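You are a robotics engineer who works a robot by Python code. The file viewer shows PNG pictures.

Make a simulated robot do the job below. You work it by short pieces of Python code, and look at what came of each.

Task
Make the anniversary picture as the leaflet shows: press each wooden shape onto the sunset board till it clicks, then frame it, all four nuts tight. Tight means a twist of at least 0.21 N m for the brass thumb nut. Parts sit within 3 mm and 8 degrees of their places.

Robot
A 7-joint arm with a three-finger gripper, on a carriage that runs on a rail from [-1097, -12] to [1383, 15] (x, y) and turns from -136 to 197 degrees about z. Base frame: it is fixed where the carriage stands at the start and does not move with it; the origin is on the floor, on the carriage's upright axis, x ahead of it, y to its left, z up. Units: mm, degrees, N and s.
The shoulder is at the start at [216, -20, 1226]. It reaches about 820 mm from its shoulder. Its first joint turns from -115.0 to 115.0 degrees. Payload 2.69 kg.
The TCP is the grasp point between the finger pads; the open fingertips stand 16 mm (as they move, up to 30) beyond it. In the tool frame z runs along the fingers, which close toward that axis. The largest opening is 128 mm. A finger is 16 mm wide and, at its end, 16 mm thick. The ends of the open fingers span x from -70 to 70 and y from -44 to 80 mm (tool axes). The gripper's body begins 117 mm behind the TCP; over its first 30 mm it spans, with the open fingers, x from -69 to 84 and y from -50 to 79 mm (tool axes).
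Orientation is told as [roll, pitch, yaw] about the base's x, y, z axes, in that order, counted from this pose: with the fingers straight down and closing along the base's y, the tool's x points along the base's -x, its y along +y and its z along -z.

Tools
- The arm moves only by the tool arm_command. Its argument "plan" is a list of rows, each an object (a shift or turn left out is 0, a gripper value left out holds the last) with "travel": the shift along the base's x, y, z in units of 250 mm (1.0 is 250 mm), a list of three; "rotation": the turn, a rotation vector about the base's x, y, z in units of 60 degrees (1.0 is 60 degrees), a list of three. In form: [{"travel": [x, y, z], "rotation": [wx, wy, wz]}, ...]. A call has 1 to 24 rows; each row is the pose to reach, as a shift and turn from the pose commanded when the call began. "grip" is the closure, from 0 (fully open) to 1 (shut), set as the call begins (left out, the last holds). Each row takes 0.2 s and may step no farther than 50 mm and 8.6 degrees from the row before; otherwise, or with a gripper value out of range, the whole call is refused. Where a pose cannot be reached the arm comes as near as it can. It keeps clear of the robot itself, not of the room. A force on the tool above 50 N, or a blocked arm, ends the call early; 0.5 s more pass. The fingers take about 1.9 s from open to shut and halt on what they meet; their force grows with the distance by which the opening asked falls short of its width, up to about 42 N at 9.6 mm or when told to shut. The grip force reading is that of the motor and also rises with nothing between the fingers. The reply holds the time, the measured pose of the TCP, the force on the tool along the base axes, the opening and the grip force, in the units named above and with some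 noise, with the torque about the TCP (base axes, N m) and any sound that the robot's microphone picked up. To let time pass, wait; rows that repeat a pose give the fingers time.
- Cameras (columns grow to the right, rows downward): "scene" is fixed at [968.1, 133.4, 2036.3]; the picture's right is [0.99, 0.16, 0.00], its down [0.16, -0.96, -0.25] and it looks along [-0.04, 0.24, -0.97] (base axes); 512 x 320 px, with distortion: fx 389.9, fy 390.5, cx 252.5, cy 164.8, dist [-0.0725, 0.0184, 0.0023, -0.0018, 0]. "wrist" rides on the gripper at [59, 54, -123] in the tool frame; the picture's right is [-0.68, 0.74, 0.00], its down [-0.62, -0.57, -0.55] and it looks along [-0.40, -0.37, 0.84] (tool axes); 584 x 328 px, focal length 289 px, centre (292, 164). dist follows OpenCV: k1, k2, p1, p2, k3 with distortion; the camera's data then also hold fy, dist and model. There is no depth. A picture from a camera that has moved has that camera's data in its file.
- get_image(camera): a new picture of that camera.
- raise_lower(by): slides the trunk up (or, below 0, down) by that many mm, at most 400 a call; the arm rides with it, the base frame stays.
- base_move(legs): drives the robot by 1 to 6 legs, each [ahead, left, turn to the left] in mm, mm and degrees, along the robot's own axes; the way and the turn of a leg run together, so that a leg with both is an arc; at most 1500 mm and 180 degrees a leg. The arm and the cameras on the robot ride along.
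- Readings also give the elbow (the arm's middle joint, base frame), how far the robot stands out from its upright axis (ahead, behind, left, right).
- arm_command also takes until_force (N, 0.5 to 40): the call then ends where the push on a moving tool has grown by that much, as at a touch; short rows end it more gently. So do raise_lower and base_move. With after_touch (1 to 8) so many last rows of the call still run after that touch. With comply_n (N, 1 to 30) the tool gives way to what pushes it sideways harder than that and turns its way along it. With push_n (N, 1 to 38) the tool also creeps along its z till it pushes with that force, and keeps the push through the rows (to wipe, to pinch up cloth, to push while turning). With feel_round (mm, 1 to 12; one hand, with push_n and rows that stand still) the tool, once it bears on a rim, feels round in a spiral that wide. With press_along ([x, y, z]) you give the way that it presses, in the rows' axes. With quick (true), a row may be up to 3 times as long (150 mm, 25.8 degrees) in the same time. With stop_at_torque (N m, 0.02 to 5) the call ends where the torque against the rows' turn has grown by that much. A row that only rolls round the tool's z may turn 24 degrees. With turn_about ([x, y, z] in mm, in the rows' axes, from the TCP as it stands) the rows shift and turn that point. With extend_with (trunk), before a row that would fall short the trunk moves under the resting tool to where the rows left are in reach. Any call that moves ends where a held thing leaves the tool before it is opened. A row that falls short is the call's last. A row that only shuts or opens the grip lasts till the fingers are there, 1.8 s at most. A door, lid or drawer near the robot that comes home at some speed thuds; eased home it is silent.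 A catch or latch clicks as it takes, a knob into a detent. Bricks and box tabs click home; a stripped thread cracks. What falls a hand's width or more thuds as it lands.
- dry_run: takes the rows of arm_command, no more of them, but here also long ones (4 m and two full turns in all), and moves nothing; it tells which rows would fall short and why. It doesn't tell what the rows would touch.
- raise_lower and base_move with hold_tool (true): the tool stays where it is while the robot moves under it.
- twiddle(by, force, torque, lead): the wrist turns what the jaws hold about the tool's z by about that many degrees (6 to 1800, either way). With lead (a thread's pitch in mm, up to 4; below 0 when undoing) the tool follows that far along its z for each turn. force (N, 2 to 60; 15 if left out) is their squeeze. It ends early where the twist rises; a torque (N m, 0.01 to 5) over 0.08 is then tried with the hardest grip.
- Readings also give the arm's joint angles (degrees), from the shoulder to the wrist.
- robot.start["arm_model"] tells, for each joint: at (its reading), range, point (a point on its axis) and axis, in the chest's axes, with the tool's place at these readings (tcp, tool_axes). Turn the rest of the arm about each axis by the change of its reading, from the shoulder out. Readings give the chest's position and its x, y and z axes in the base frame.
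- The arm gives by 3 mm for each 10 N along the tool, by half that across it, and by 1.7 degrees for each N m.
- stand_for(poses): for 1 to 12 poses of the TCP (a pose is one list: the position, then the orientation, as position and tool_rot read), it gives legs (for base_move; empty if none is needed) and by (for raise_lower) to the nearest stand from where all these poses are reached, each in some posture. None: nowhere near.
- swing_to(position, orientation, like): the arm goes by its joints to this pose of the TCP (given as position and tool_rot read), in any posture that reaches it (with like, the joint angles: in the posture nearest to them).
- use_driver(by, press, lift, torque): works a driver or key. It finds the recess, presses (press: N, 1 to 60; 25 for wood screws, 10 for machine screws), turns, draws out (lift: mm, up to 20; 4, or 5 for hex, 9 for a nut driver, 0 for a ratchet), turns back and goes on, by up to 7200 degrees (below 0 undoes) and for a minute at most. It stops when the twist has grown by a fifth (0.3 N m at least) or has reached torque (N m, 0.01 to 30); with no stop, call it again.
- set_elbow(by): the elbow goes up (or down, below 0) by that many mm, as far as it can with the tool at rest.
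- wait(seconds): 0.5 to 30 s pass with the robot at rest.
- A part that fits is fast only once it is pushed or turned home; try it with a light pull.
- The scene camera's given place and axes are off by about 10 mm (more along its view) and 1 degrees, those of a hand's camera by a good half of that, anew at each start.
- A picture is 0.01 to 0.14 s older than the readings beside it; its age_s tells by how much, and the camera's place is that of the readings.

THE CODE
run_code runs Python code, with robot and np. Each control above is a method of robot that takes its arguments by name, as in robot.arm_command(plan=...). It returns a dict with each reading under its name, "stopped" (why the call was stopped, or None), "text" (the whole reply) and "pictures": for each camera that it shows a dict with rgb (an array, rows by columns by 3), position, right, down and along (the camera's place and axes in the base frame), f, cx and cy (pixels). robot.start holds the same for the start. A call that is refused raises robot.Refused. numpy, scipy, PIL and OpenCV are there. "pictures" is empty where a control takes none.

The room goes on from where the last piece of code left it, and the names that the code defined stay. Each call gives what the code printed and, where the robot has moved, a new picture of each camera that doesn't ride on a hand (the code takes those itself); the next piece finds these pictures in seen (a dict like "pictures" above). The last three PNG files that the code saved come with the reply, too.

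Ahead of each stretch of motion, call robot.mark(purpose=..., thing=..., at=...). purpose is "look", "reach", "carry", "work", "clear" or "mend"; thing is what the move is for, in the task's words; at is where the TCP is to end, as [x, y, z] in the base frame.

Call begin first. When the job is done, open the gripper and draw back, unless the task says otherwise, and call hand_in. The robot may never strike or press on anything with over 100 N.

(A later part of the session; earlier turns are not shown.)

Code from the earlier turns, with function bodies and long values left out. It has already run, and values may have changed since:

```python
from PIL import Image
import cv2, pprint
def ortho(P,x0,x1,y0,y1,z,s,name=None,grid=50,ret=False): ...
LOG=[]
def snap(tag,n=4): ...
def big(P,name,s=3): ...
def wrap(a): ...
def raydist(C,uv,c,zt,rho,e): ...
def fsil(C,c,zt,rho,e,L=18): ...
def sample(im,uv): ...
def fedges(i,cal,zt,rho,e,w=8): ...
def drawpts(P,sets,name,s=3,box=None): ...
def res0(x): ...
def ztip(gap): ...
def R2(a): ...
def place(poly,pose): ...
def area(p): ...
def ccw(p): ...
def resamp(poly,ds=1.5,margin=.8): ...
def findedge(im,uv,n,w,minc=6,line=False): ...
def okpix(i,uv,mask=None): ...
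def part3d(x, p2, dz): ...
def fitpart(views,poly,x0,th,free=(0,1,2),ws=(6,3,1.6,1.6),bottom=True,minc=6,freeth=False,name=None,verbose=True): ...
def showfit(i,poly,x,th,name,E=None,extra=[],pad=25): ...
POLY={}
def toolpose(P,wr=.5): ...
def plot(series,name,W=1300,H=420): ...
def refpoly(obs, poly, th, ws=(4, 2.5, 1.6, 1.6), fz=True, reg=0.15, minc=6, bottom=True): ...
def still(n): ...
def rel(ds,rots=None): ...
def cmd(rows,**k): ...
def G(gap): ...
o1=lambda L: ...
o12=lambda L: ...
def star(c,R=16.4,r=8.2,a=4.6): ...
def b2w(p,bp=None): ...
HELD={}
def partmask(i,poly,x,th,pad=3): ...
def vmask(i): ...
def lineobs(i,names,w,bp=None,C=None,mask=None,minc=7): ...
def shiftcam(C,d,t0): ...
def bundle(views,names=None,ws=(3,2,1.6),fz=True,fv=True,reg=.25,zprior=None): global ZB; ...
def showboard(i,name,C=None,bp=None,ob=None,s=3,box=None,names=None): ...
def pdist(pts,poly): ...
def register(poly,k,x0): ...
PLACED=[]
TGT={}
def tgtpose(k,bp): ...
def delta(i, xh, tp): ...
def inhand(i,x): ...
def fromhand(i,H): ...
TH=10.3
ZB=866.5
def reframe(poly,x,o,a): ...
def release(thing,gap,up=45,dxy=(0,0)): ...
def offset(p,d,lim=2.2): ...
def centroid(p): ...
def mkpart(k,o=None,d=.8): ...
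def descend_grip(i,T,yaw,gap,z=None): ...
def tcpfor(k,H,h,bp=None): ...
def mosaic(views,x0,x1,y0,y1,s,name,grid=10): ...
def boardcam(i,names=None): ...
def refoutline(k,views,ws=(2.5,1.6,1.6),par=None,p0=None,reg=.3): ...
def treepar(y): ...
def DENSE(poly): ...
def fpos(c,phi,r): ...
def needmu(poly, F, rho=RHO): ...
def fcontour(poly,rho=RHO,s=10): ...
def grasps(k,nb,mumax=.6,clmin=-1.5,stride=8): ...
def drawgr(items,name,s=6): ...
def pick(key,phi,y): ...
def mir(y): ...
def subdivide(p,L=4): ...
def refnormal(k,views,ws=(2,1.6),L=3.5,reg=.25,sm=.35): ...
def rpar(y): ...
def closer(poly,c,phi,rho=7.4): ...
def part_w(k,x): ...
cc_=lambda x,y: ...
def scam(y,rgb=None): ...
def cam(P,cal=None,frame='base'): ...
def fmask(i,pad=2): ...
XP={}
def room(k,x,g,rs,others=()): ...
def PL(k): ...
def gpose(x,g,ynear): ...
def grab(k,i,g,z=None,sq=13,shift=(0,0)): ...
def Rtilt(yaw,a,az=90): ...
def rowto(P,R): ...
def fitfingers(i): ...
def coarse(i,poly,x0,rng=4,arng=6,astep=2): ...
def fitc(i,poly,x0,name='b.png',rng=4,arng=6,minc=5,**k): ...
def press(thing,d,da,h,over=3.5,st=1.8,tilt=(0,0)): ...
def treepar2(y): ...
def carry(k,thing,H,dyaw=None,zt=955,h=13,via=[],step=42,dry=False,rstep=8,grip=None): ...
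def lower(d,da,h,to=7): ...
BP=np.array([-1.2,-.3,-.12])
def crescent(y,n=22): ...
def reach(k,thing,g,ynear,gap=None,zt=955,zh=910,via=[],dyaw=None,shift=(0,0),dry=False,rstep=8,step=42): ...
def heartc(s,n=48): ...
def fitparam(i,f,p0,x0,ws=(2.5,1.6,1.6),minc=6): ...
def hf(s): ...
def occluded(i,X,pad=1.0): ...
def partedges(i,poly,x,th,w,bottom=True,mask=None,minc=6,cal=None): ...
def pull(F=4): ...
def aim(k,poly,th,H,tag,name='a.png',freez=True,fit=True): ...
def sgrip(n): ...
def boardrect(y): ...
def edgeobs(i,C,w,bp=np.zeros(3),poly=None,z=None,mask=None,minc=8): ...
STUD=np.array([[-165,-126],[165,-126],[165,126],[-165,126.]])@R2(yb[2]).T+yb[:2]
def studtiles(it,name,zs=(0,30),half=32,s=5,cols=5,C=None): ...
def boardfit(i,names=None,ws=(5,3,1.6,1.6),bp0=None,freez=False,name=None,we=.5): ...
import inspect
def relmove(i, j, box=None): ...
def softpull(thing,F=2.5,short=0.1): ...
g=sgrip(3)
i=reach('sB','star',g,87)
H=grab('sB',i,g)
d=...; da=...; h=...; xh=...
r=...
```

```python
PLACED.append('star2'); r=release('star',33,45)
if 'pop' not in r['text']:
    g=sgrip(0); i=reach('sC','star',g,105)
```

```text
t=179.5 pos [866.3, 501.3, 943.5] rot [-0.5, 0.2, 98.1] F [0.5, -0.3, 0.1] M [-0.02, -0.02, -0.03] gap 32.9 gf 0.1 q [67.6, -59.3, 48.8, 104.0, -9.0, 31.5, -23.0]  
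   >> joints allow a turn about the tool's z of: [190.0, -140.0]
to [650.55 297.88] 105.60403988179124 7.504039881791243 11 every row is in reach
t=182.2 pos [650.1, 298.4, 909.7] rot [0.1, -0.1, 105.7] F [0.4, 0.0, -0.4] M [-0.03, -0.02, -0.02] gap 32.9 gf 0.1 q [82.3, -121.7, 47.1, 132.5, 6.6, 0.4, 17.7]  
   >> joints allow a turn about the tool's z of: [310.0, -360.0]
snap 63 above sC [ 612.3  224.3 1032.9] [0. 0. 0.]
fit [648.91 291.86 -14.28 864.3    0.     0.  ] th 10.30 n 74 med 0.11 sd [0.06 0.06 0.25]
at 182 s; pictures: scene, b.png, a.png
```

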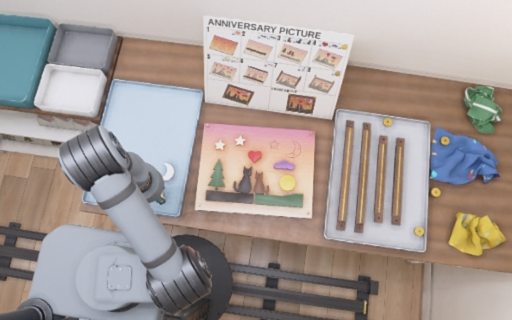

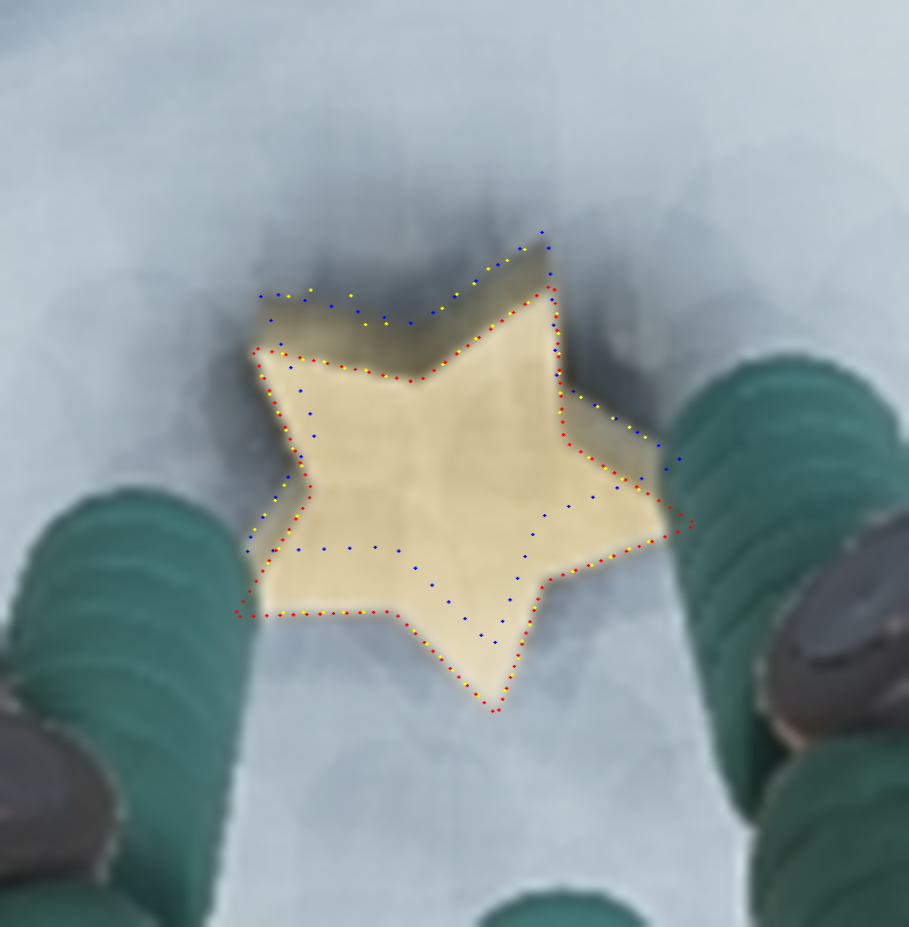

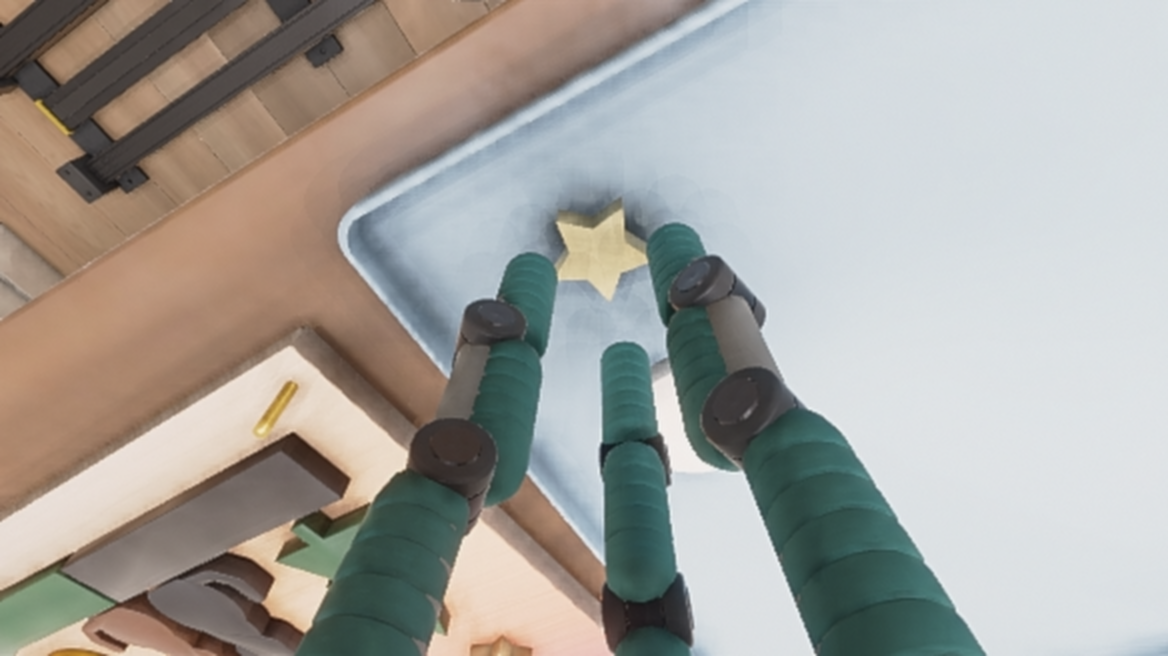

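```python
H=grab('sC',i,g)
```

```text
t=183.3 pos [651.3, 297.4, 886.9] rot [0.2, -0.2, 105.7] F [0.2, 0.3, 0.6] M [0.0, 0.01, -0.01] gap 32.9 gf 0.0 q [90.0, -126.8, 52.6, 126.8, 6.0, 0.6, 15.5]  
   >> joints allow a turn about the tool's z of: [310.0, -350.0]
t=184.3 pos [651.2, 297.6, 887.1] rot [0.2, -0.2, 105.7] F [-0.8, 0.4, 0.6] M [0.0, 0.0, 0.0] gap 25.0 gf 41.4 q [90.2, -126.9, 52.5, 126.8, 6.0, 0.6, 15.4]  
   >> mean force: [0.15, 0.01, -0.07]
   >> joints allow a turn about the tool's z of: [310.0, -350.0]
snap 64 sC gripped [ 616.8  224.3 1010.6] [0. 0. 0.]
fit [650.68 293.39 -19.1  864.3    0.     0.  ] th 10.30 n 46 med 0.15 sd [0.08 0.1  0.34]
H [ 3.8   1.84 22.83] grip centre [-0.57  4.15] phi 94.8 r 20.6 planned [90.    0.    5.27 20.22]
at 184 s; pictures: scene, b.png
```

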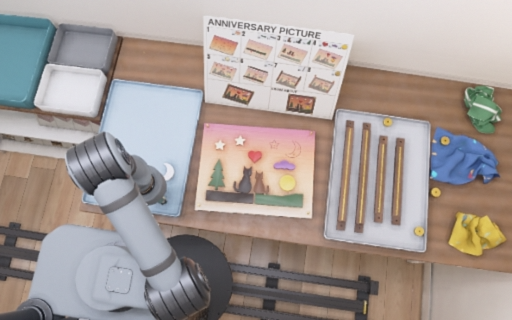

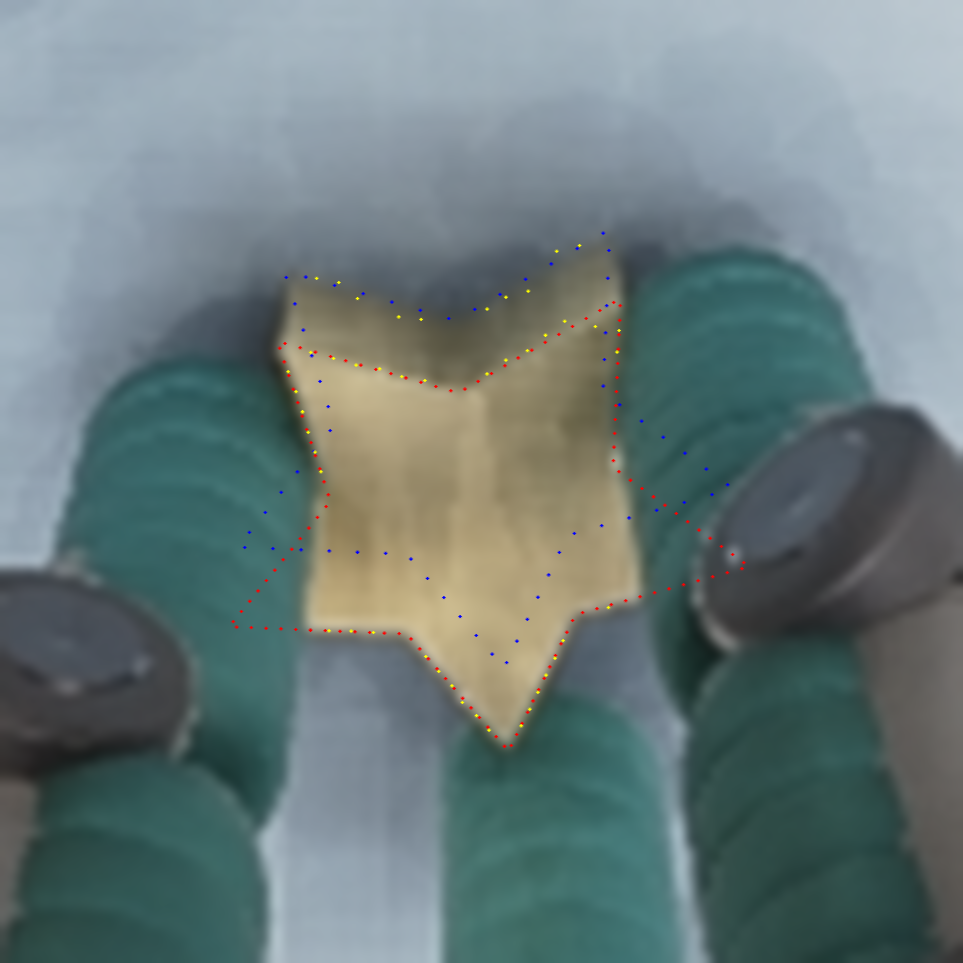

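```python
r=carry('star3','star',H)
if r:
    d,da,h,xh,bp=aim('star3',POLY['star1'],TH,H,'over star3'); showfit(len(LOG)-1,POLY['star1'],xh,TH,'b.png')
```

```text
to [970.42 517.23 912.63] 129.33884037675205 23.638840376752057 14 every row is in reach
t=187.6 pos [969.0, 517.5, 912.3] rot [-0.1, 0.1, 129.3] F [0.8, 0.0, -0.2] M [0.0, -0.03, -0.03] gap 25.7 gf 42.1 q [69.6, -47.6, 58.8, 87.8, -10.2, 38.6, -70.3]  
   >> joints allow a turn about the tool's z of: [240.0, -100.0]
snap 65 over star3 [ 965.   433.8 1036.2] [0. 0. 0.]
fit [969.94 512.72   1.86 889.73  -0.01  -0.34] th 10.30 n 47 med 0.12 sd [0.08 0.08 0.31]
board [-1.67 -0.76 -0.11] dz -0.25 n 238 med 0.08 sd [0.11 0.15 0.05 0.22]
AIM d [ 0.83 -0.1 ] da 2.68 height 12.67 tilt [-0.01 -0.34]
at 188 s; pictures: scene, a.png, b.png
```

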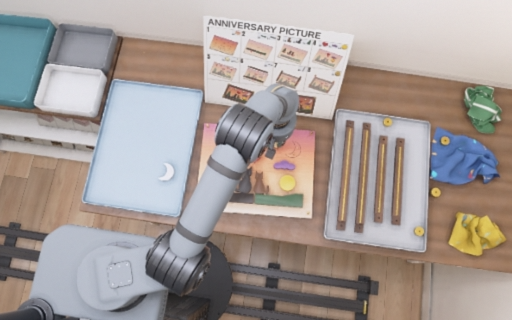

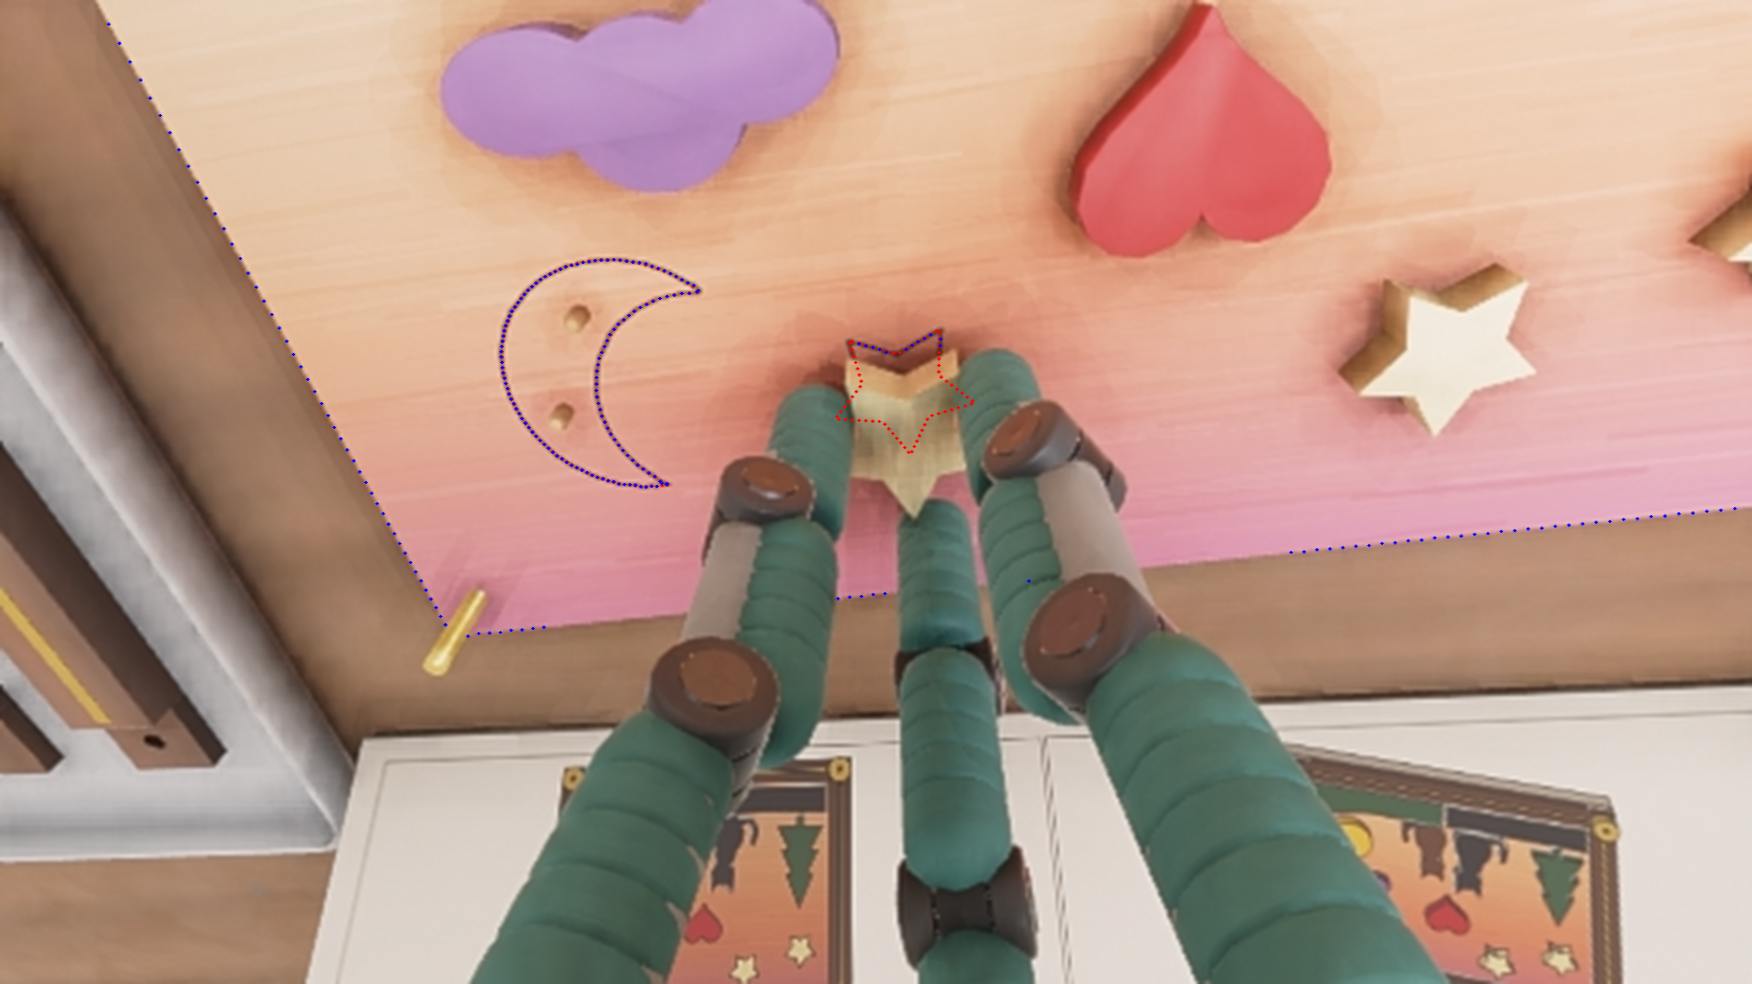

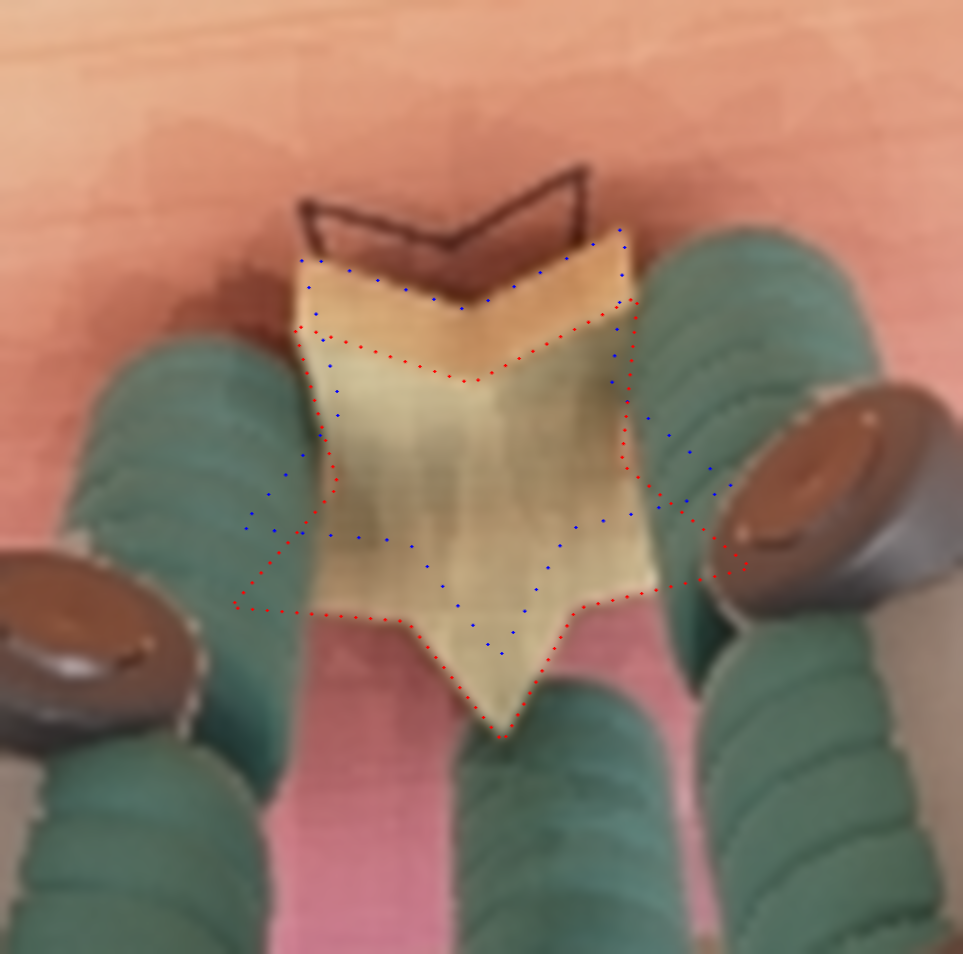

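```python
r=press('star',d,da,h,over=4.3,tilt=xh[4:])
if 'snap' in r['text'] and 'pop' not in r['text']:
    r=softpull('star'); P=snap('star3 light pull',3); big(P,'a.png',2)
```

```text
t=189.8 pos [970.3, 516.7, 899.8] rot [0.1, 0.0, 131.8] F [-1.9, -2.1, 11.9] M [-0.02, -0.02, 0.01] gap 25.7 gf 41.7 q [70.7, -48.7, 61.7, 85.3, -9.7, 38.5, -73.3]  
   >> joints allow a turn about the tool's z of: [250.0, -100.0]
   >> heard: snap
t=192.4 pos [970.3, 516.8, 899.5] rot [0.0, 0.0, 131.9] F [-0.4, -0.7, -2.1] M [0.03, -0.02, 0.05] gap 26.2 gf 3.2 q [70.9, -48.9, 61.3, 85.9, -9.6, 38.0, -73.2]  
   >> mean force: [-0.39, -0.21, -2.05]
   >> joints allow a turn about the tool's z of: [250.0, -90.0]
snap 66 star3 light pull [ 970.6  434.8 1023. ] [0. 0. 0.]
at 192 s; pictures: scene, a.png
```

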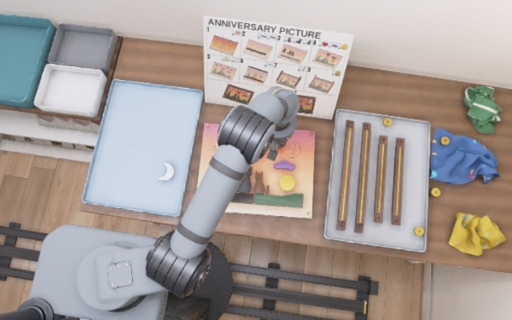

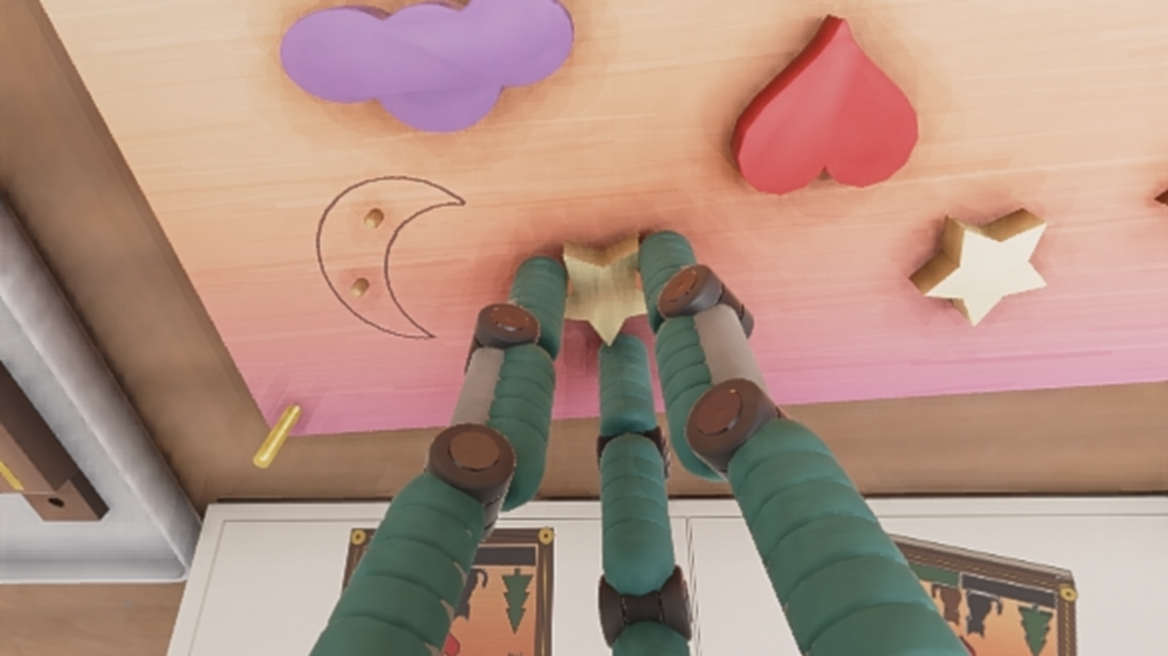

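```python
PLACED.append('star3'); r=release('star',35,45)
P=snap('star3 released',3); big(P,'a.png',2)
g=np.array([40.06,8.49,-2.57,20.82,20,.02]); print(gpose(XP['moon'],g,125)); room('moon',XP['moon'],g,[20.8,25.6])
for rr in (20.8,25.6):
    F=place(fpos(g[1:3],g[0],rr),TGT['moon']); print(F,[(q,np.round((pdist(F,place(POLY[q],TGT[q]))-8).min(),1)) for q in ('cloud','star3')],np.linalg.norm(F-STUD[2],axis=1))
```

```text
t=193.9 pos [972.1, 517.3, 947.2] rot [0.0, 0.0, 131.9] F [0.6, -0.8, 0.0] M [-0.01, 0.01, -0.02] gap 35.4 gf 0.0 q [70.4, -48.2, 54.3, 87.9, -11.2, 44.0, -75.0]  
   >> joints allow a turn about the tool's z of: [250.0, -90.0]
snap 67 star3 released [ 971.1  434.5 1070.7] [0. 0. 0.]
(array([664.69, 372.74]), np.float64(84.40341583212017))
r 20.8 gap 25.3 self [-0.73 -0.57 -0.65] wall [31.   63.93 34.82] others []
r 25.6 gap 34.9 self [3.46 4.23 3.65] wall [28.17 68.71 32.87] others []
[[1064.76  517.66]
 [1029.91  508.51]
 [1055.26  482.9 ]] [('cloud', np.float64(20.7)), ('star3', np.float64(34.5))] [51.55 78.29 87.47]
[[1068.17  521.03]
 [1025.28  509.77]
 [1056.47  478.26]] [('cloud', np.float64(17.0)), ('star3', np.float64(29.7))] [47.22 80.63 91.52]
at 194 s; pictures: scene, a.png
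```

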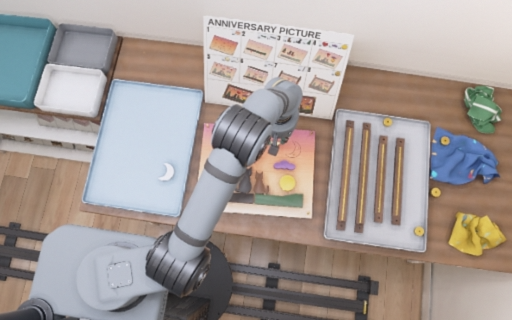

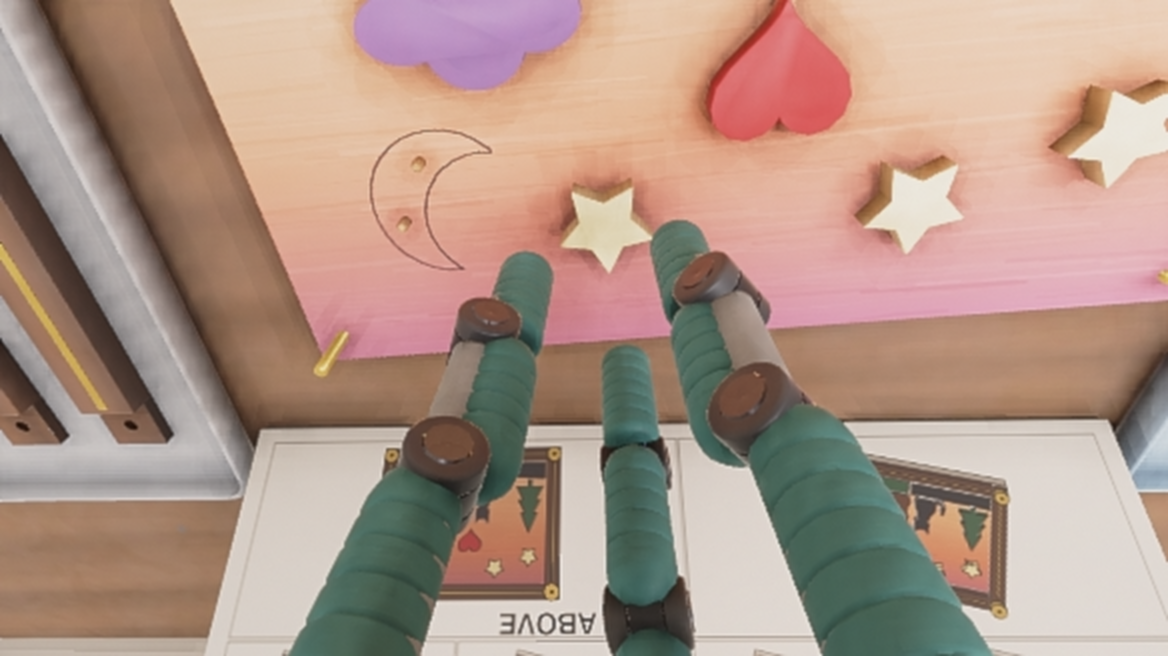

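```python
i=reach('moon','moon',g,90)
```

```text
to [664.69 372.74] 84.40341583212017 -47.49658416787983 12 every row is in reach
t=196.7 pos [663.2, 371.7, 910.5] rot [0.2, 0.1, 84.4] F [1.2, 0.1, -0.7] M [0.02, 0.0, -0.01] gap 35.4 gf 0.1 q [71.8, -102.3, 47.8, 125.7, -0.3, 7.5, 33.4]  
   >> joints allow a turn about the tool's z of: [140.0, -360.0]
snap 68 above moon [ 604.   316.7 1034.1] [0. 0. 0.]
fit [657.47 372.01  12.38 864.3    0.     0.  ] th 10.30 n 45 med 0.13 sd [0.1  0.22 0.57]
at 197 s; pictures: scene, b.png, a.png
```

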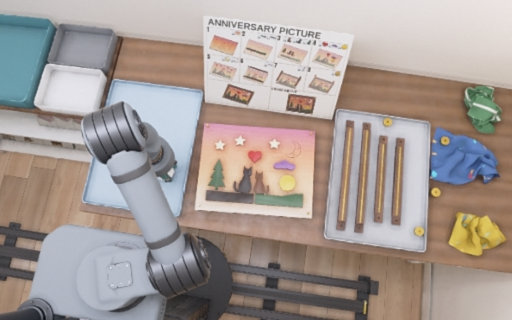

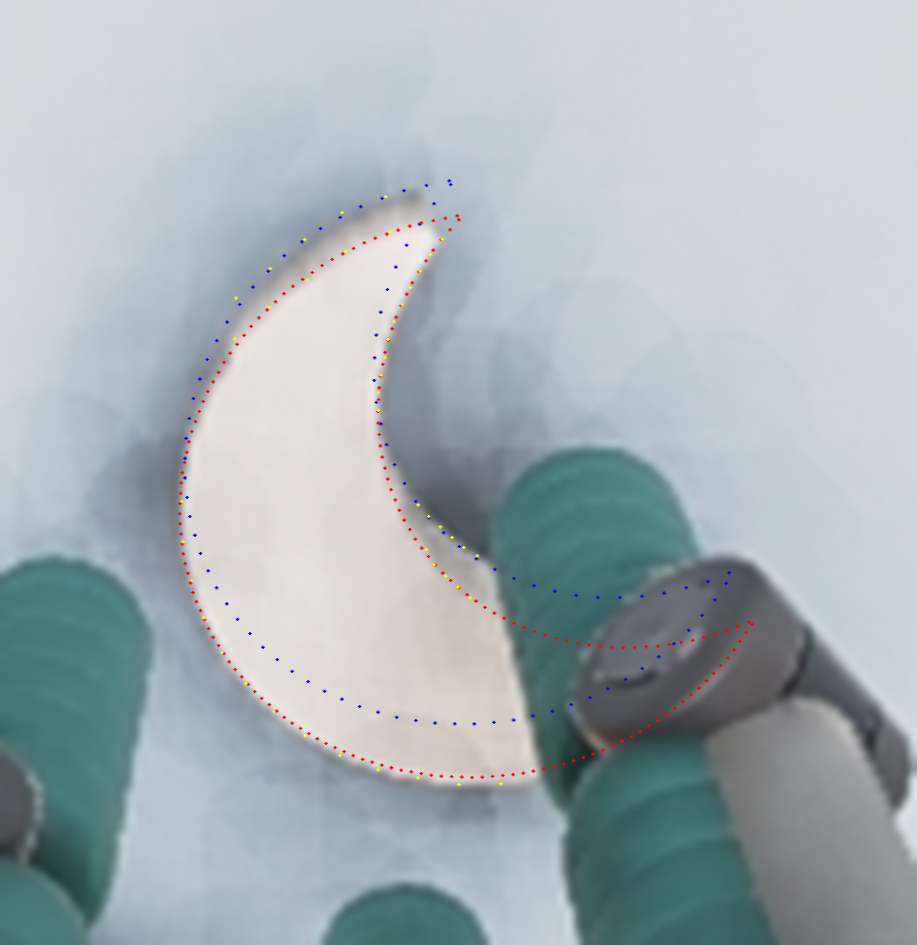

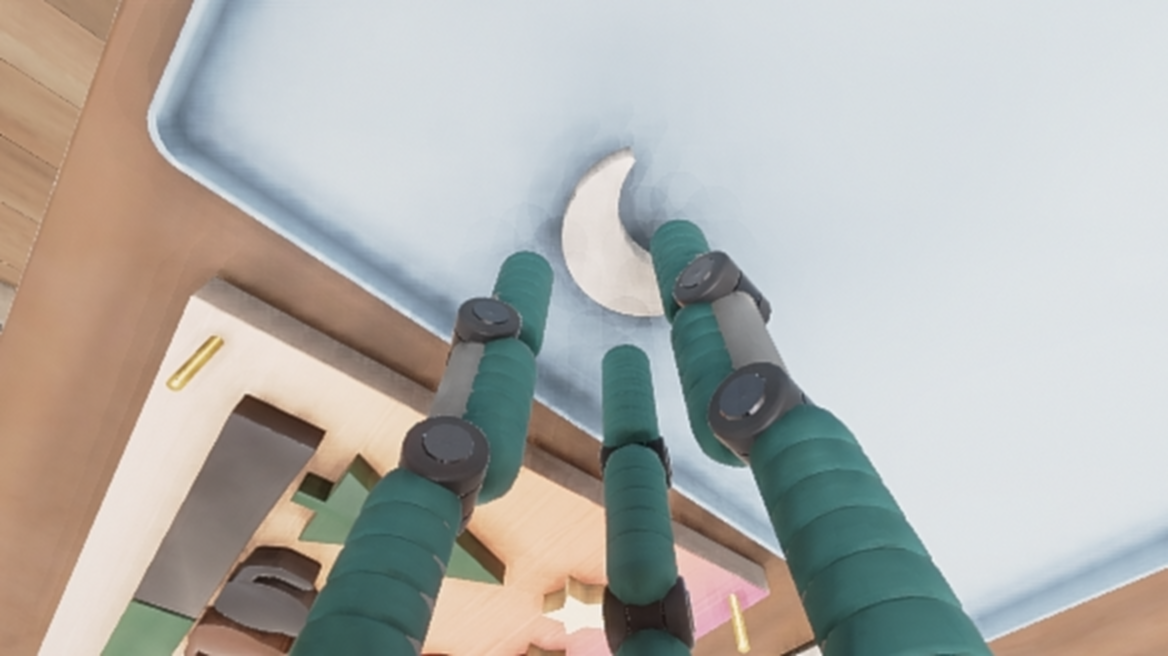

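```python
XP['moon'][2]=13.3
H=grab('moon',i,g); big(LOG[-1],'a.png',2)
```

```text
t=198.0 pos [667.7, 372.4, 885.4] rot [0.1, 0.2, 83.4] F [0.2, 0.6, -0.5] M [-0.04, -0.02, -0.02] gap 35.4 gf 0.1 q [75.4, -104.7, 52.8, 122.2, 0.6, 5.8, 33.1]  
   >> joints allow a turn about the tool's z of: [140.0, -360.0]
t=198.9 pos [667.5, 372.5, 885.5] rot [0.2, -0.3, 83.4] F [-0.4, -0.9, -0.1] M [0.04, -0.01, 0.0] gap 26.7 gf 41.7 q [75.6, -105.1, 52.7, 122.6, -1.1, 5.0, 35.3]  
   >> mean force: [0.05, 0.24, 0.16]
   >> joints allow a turn about the tool's z of: [140.0, -360.0]
snap 69 moon gripped [ 607.6  317.6 1008.6] [0. 0. 0.]
fit [659.09 372.83  12.28 864.3    0.     0.  ] th 10.30 n 39 med 0.30 sd [0.14 0.24 0.62]
H [ 0.78  8.12 21.08] grip centre [ 7.99 -2.03] phi 41.1 r 21.5 planned [40.06  8.49 -2.57 20.82]
at 199 s; pictures: scene, b.png, a.png
```

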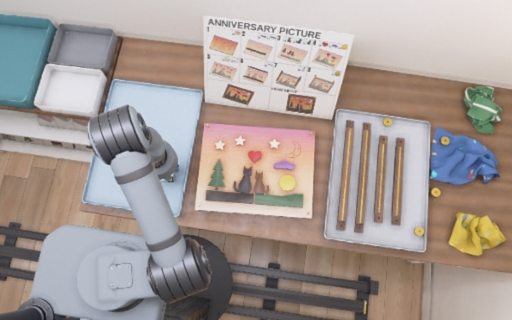

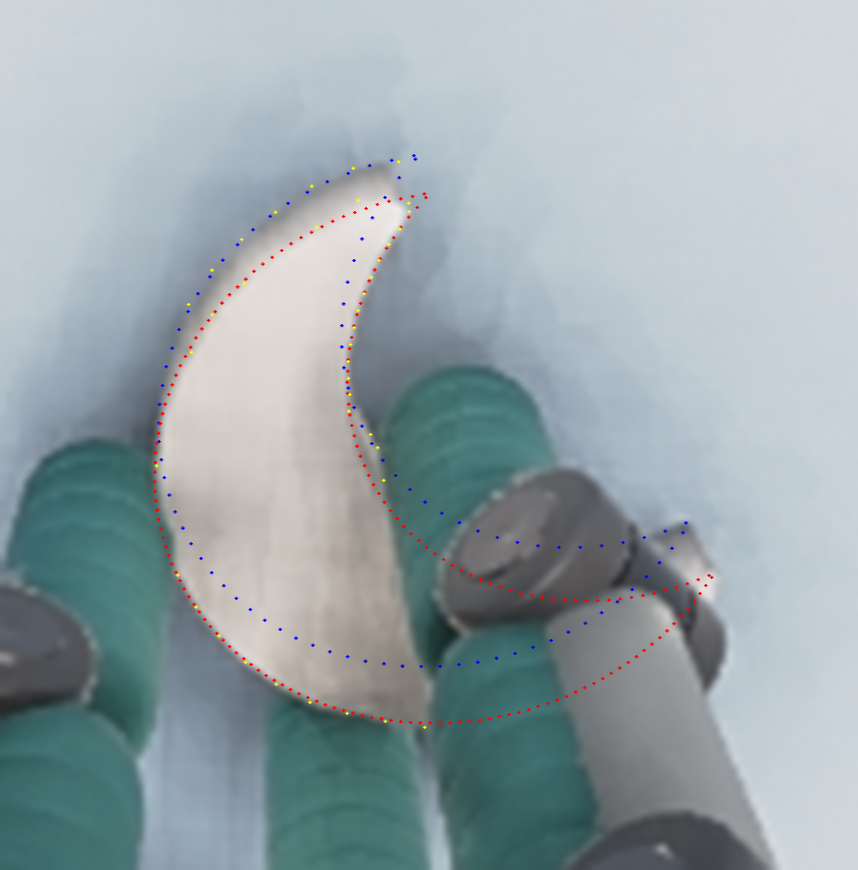

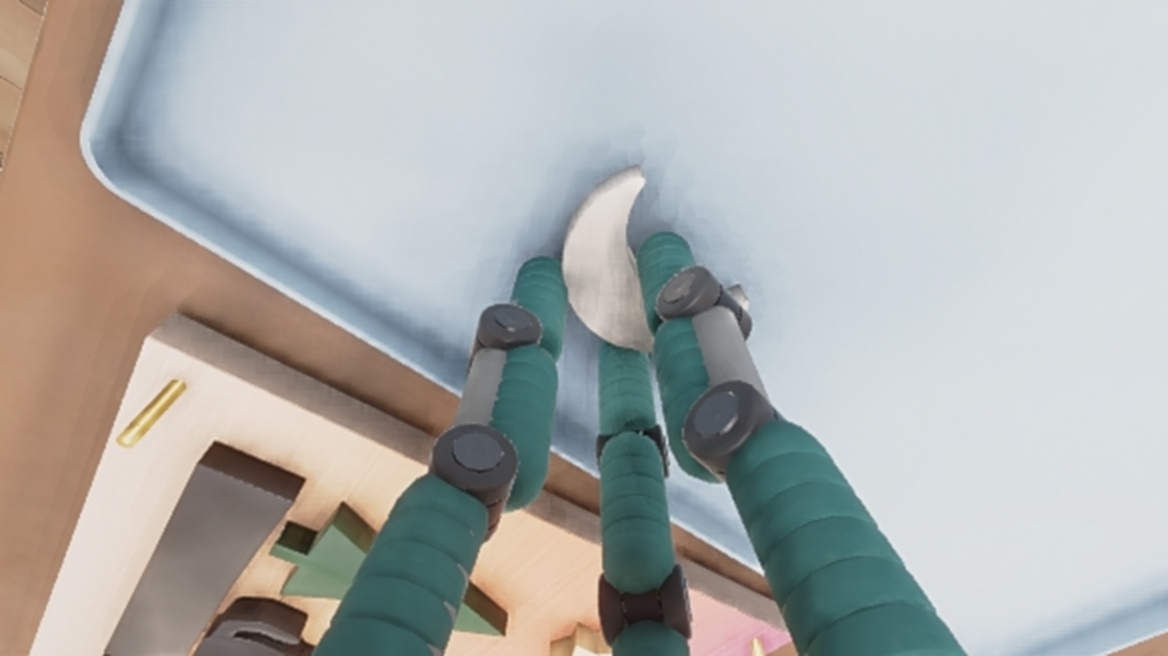

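```python
j=len(LOG)-1; x=fromhand(j,H); print(x)
pm_=POLY['moon']; print(len(pm_), pm_.min(0), pm_.max(0))
C=cam(j)
raw,o=ortho(C,x[0]-32,x[0]+32,x[1]-36,x[1]+36,864.3,13,None,0,ret=True) if 'ret' in inspect.signature(ortho).parameters else (None,None)
def ov(o,pl,x0,y1,s,col=(255,0,0)):
    for q in pl: cv2.circle(o,(int((q[0]-x0)*s*16),int((y1-q[1])*s*16)),20,col,-1,cv2.LINE_AA,4)
o=np.ascontiguousarray(raw); ov(o,place(resamp(pm_,1.,0)[0],x),x[0]-32,x[1]+36,13)
x50=XP['moon'].copy(); x50[:3]=[655.82,373.12,14.34]; raw2,_=ortho(cam(50),x50[0]-32,x50[0]+32,x50[1]-36,x50[1]+36,864.3,13,None,0,ret=True); o2=np.ascontiguousarray(raw2); ov(o2,place(resamp(pm_,1.,0)[0],x50),x50[0]-32,x50[1]+36,13)
Image.fromarray(np.hstack([o[:930,:830],o2[:930,:830]])).save('a.png'); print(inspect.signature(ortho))
```

```text
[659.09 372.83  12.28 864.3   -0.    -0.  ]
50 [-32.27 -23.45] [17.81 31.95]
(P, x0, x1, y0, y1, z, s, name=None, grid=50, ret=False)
at 199 s; pictures: a.png
```

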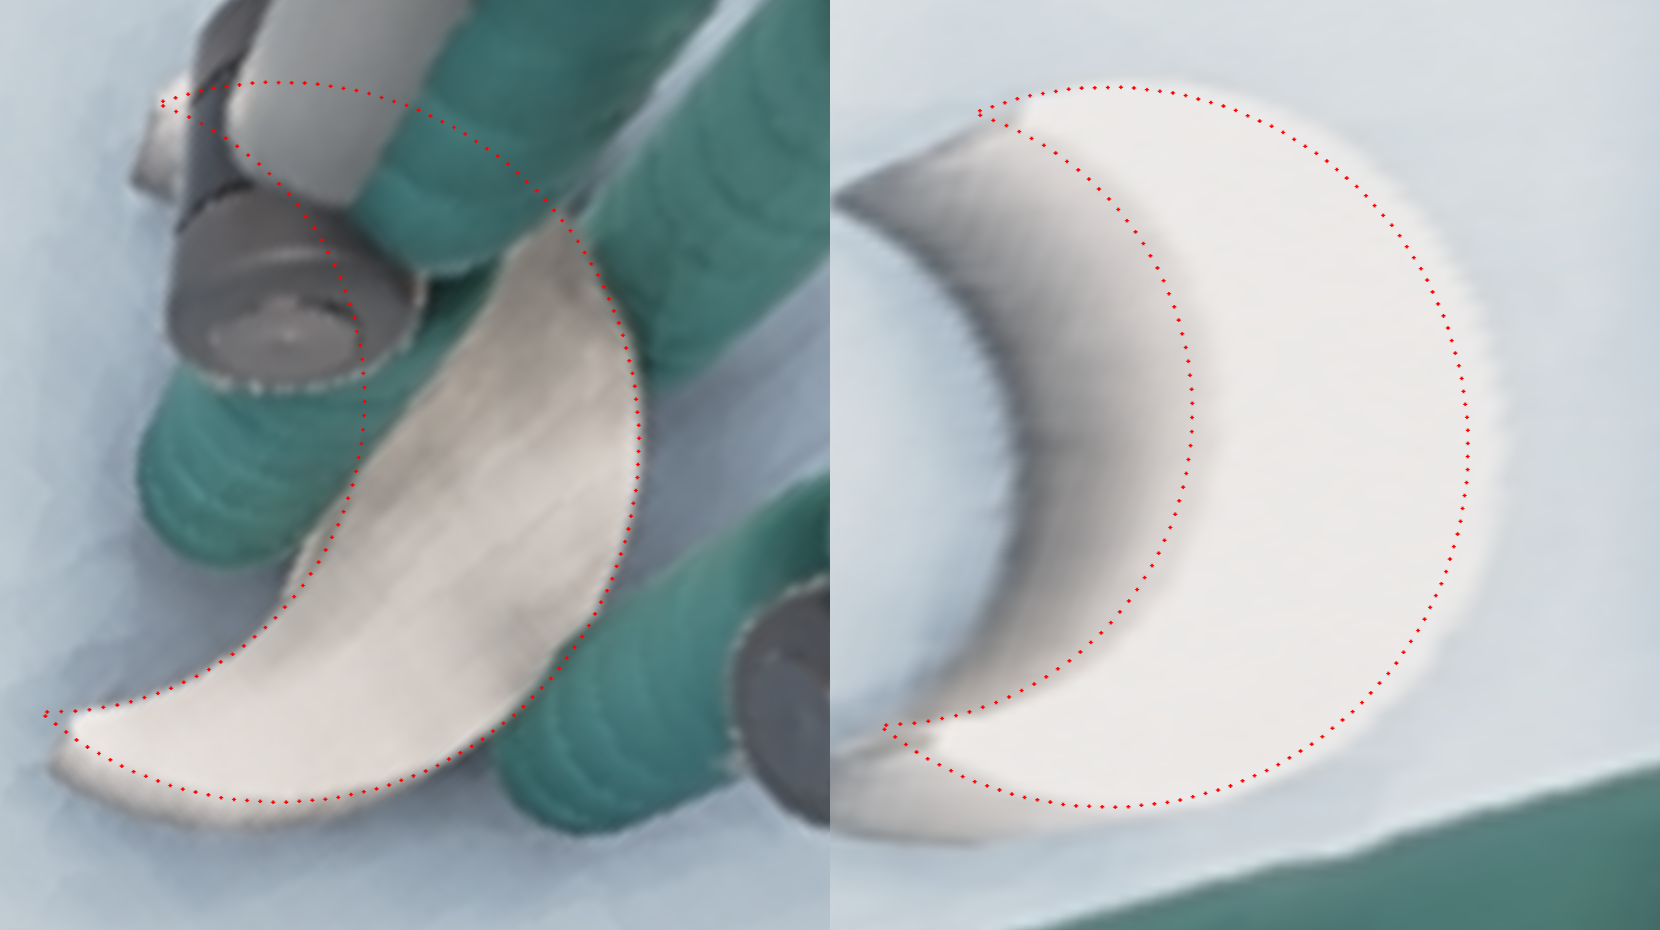

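```python
x[2]=15.0; x,_,_=fitpart([j],POLY['moon'],x,TH,free=(0,1),ws=(2.5,1.6,1.6)); H=inhand(j,x)
r=carry('moon','moon',H)
if r:
    P=snap('over moon',3); i=len(LOG)-1; P['placed']=list(PLACED); xh=fromhand(i,H); print('from hand',xh)
    xh,_,_=fitpart([i],POLY['moon'],xh,TH,free=(0,1),ws=(2.5,1.6,1.6),name='b.png')
    m=partmask(i,POLY['moon'],xh,TH)
    for q in PLACED: m|=partmask(i,POLY[q],np.r_[tgtpose(q,BP),ZB+TH,0,0],TH,4)
    HELD[i]=m; bp,dz=boardfit(i,freez=True,name='a.png'); d,da=delta(i,xh,tgtpose('moon',bp)); h=xh[3]-TH-(ZB-dz); print(d,da,h,xh)
```

```text
fit [659.38 374.22  15.   864.3   -0.    -0.  ] th 10.30 n 34 med 0.24 sd [0.13 0.11]
to [1047.72  501.41  910.89] 72.99049113098653 -10.409508869013479 15 every row is in reach
t=202.3 pos [1046.8, 501.6, 909.7] rot [-0.4, 0.2, 73.0] F [0.0, -0.4, 0.2] M [-0.04, 0.01, 0.02] gap 26.7 gf 41.8 q [71.8, -40.5, 63.4, 77.2, -12.5, 45.9, -25.1]  
   >> joints allow a turn about the tool's z of: [200.0, -140.0]
snap 70 over moon [ 978.6  460.8 1033.7] [0. 0. 0.]
from hand [1040.13  504.93    4.48  888.88   -0.63   -0.42]
fit [1039.75  504.72    4.48  888.88   -0.63   -0.42] th 10.30 n 29 med 0.30 sd [0.17 0.11]
board [ 0.11  0.09 -0.17] dz -0.79 n 93 med 0.03 sd [0.19 0.18 0.12 0.25]
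[ 1.9  -0.07] 0.0056876373288332616 11.287541954228573 [1039.75  504.72    4.48  888.88   -0.63   -0.42]
at 202 s; pictures: scene, b.png, a.png
```

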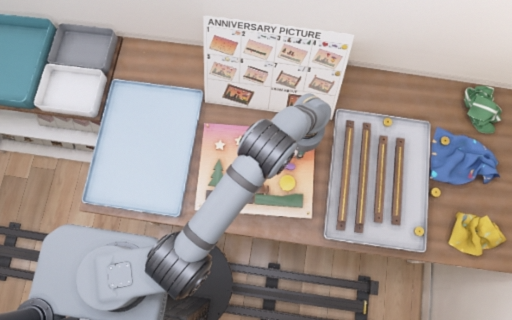

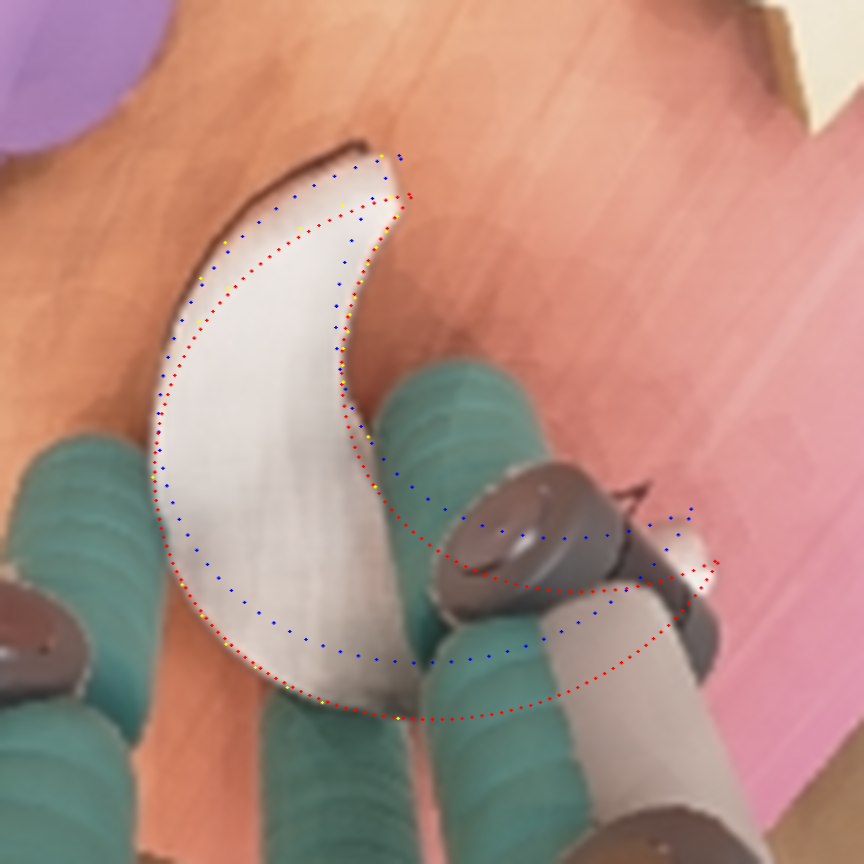

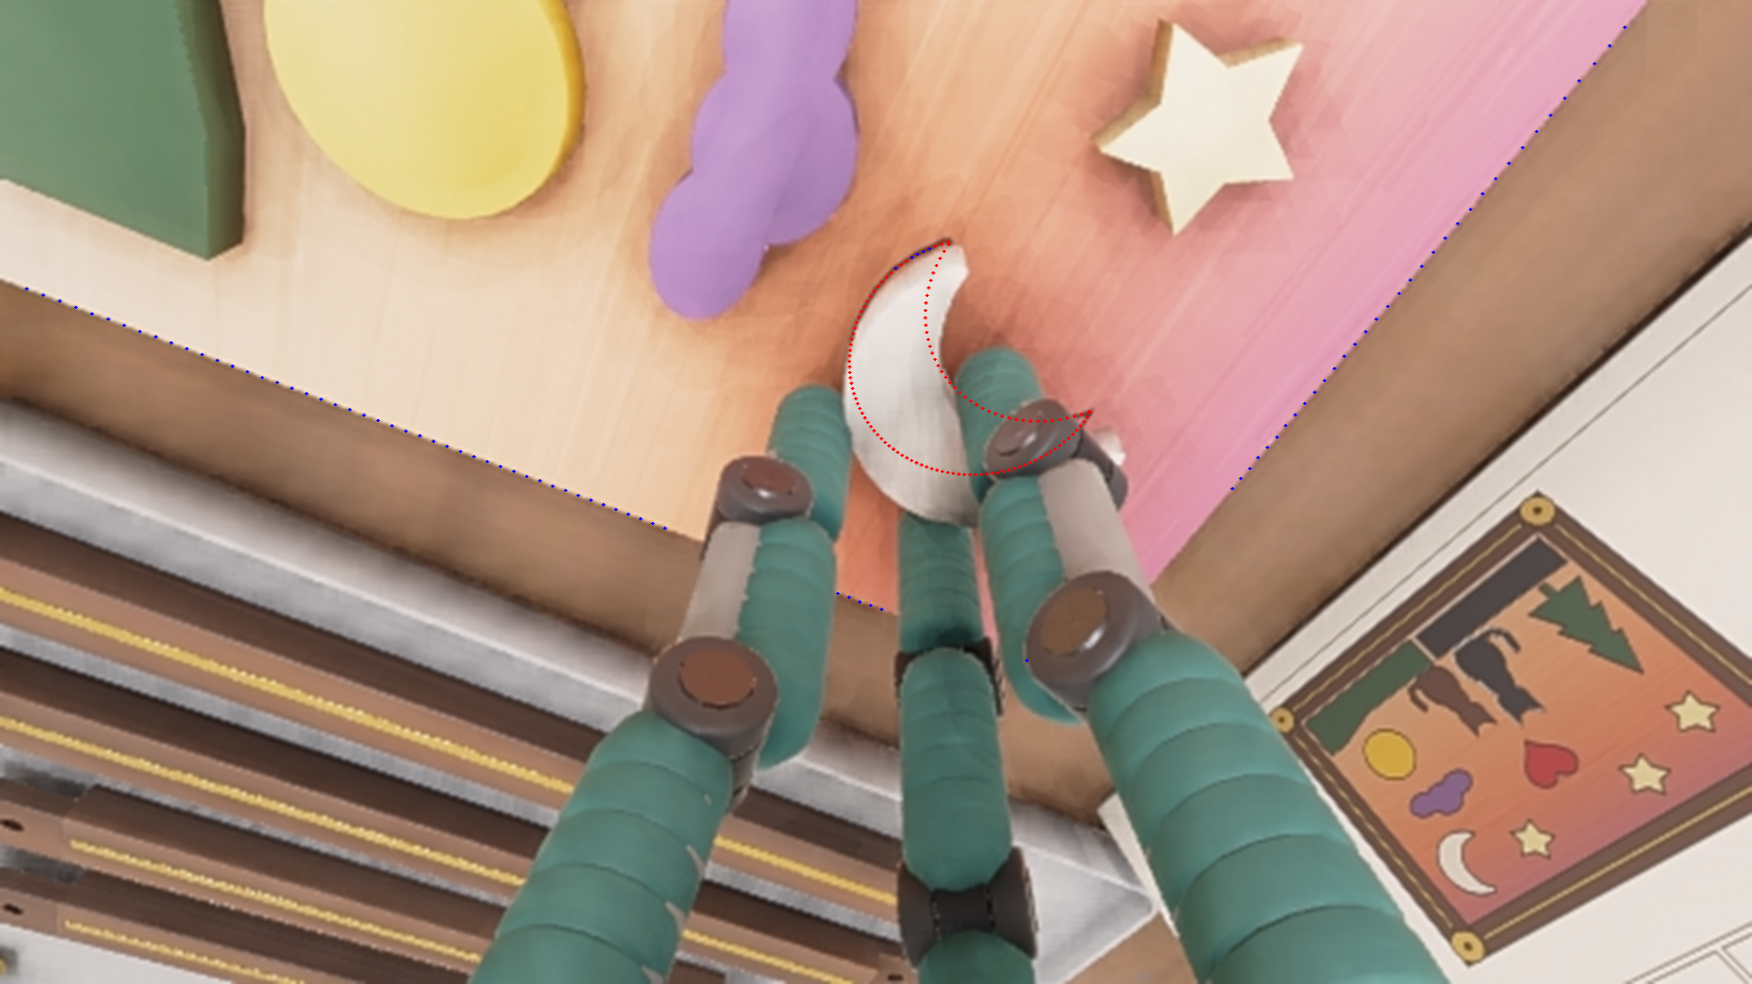

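```python
r=press('moon',[1.7,-.1],0,h+.4,over=4.5,tilt=xh[4:])
if 'snap' in r['text'] and 'pop' not in r['text']:
    r=softpull('moon')
P=snap('moon pressed',3); big(P,'a.png',2)
```

```text
t=204.6 pos [1048.4, 500.9, 896.5] rot [0.1, -0.4, 72.8] F [0.0, 1.2, 7.8] M [0.04, 0.08, -0.02] gap 26.7 gf 41.6 q [71.9, -40.0, 65.4, 76.4, -11.1, 44.0, -25.7]  
   >> joints allow a turn about the tool's z of: [200.0, -140.0]
   >> heard: snap
t=207.2 pos [1049.3, 500.7, 899.5] rot [0.1, -0.3, 72.7] F [-0.5, 1.4, 0.6] M [0.04, 0.01, 0.02] gap 27.2 gf 1.3 q [72.2, -40.3, 65.0, 77.0, -11.0, 43.6, -25.7]  
   >> mean force: [-0.14, 1.38, -0.33]
   >> joints allow a turn about the tool's z of: [200.0, -140.0]
snap 71 moon pressed [ 980.1  458.6 1021.6] [0. 0. 0.]
at 207 s; pictures: scene, a.png
```

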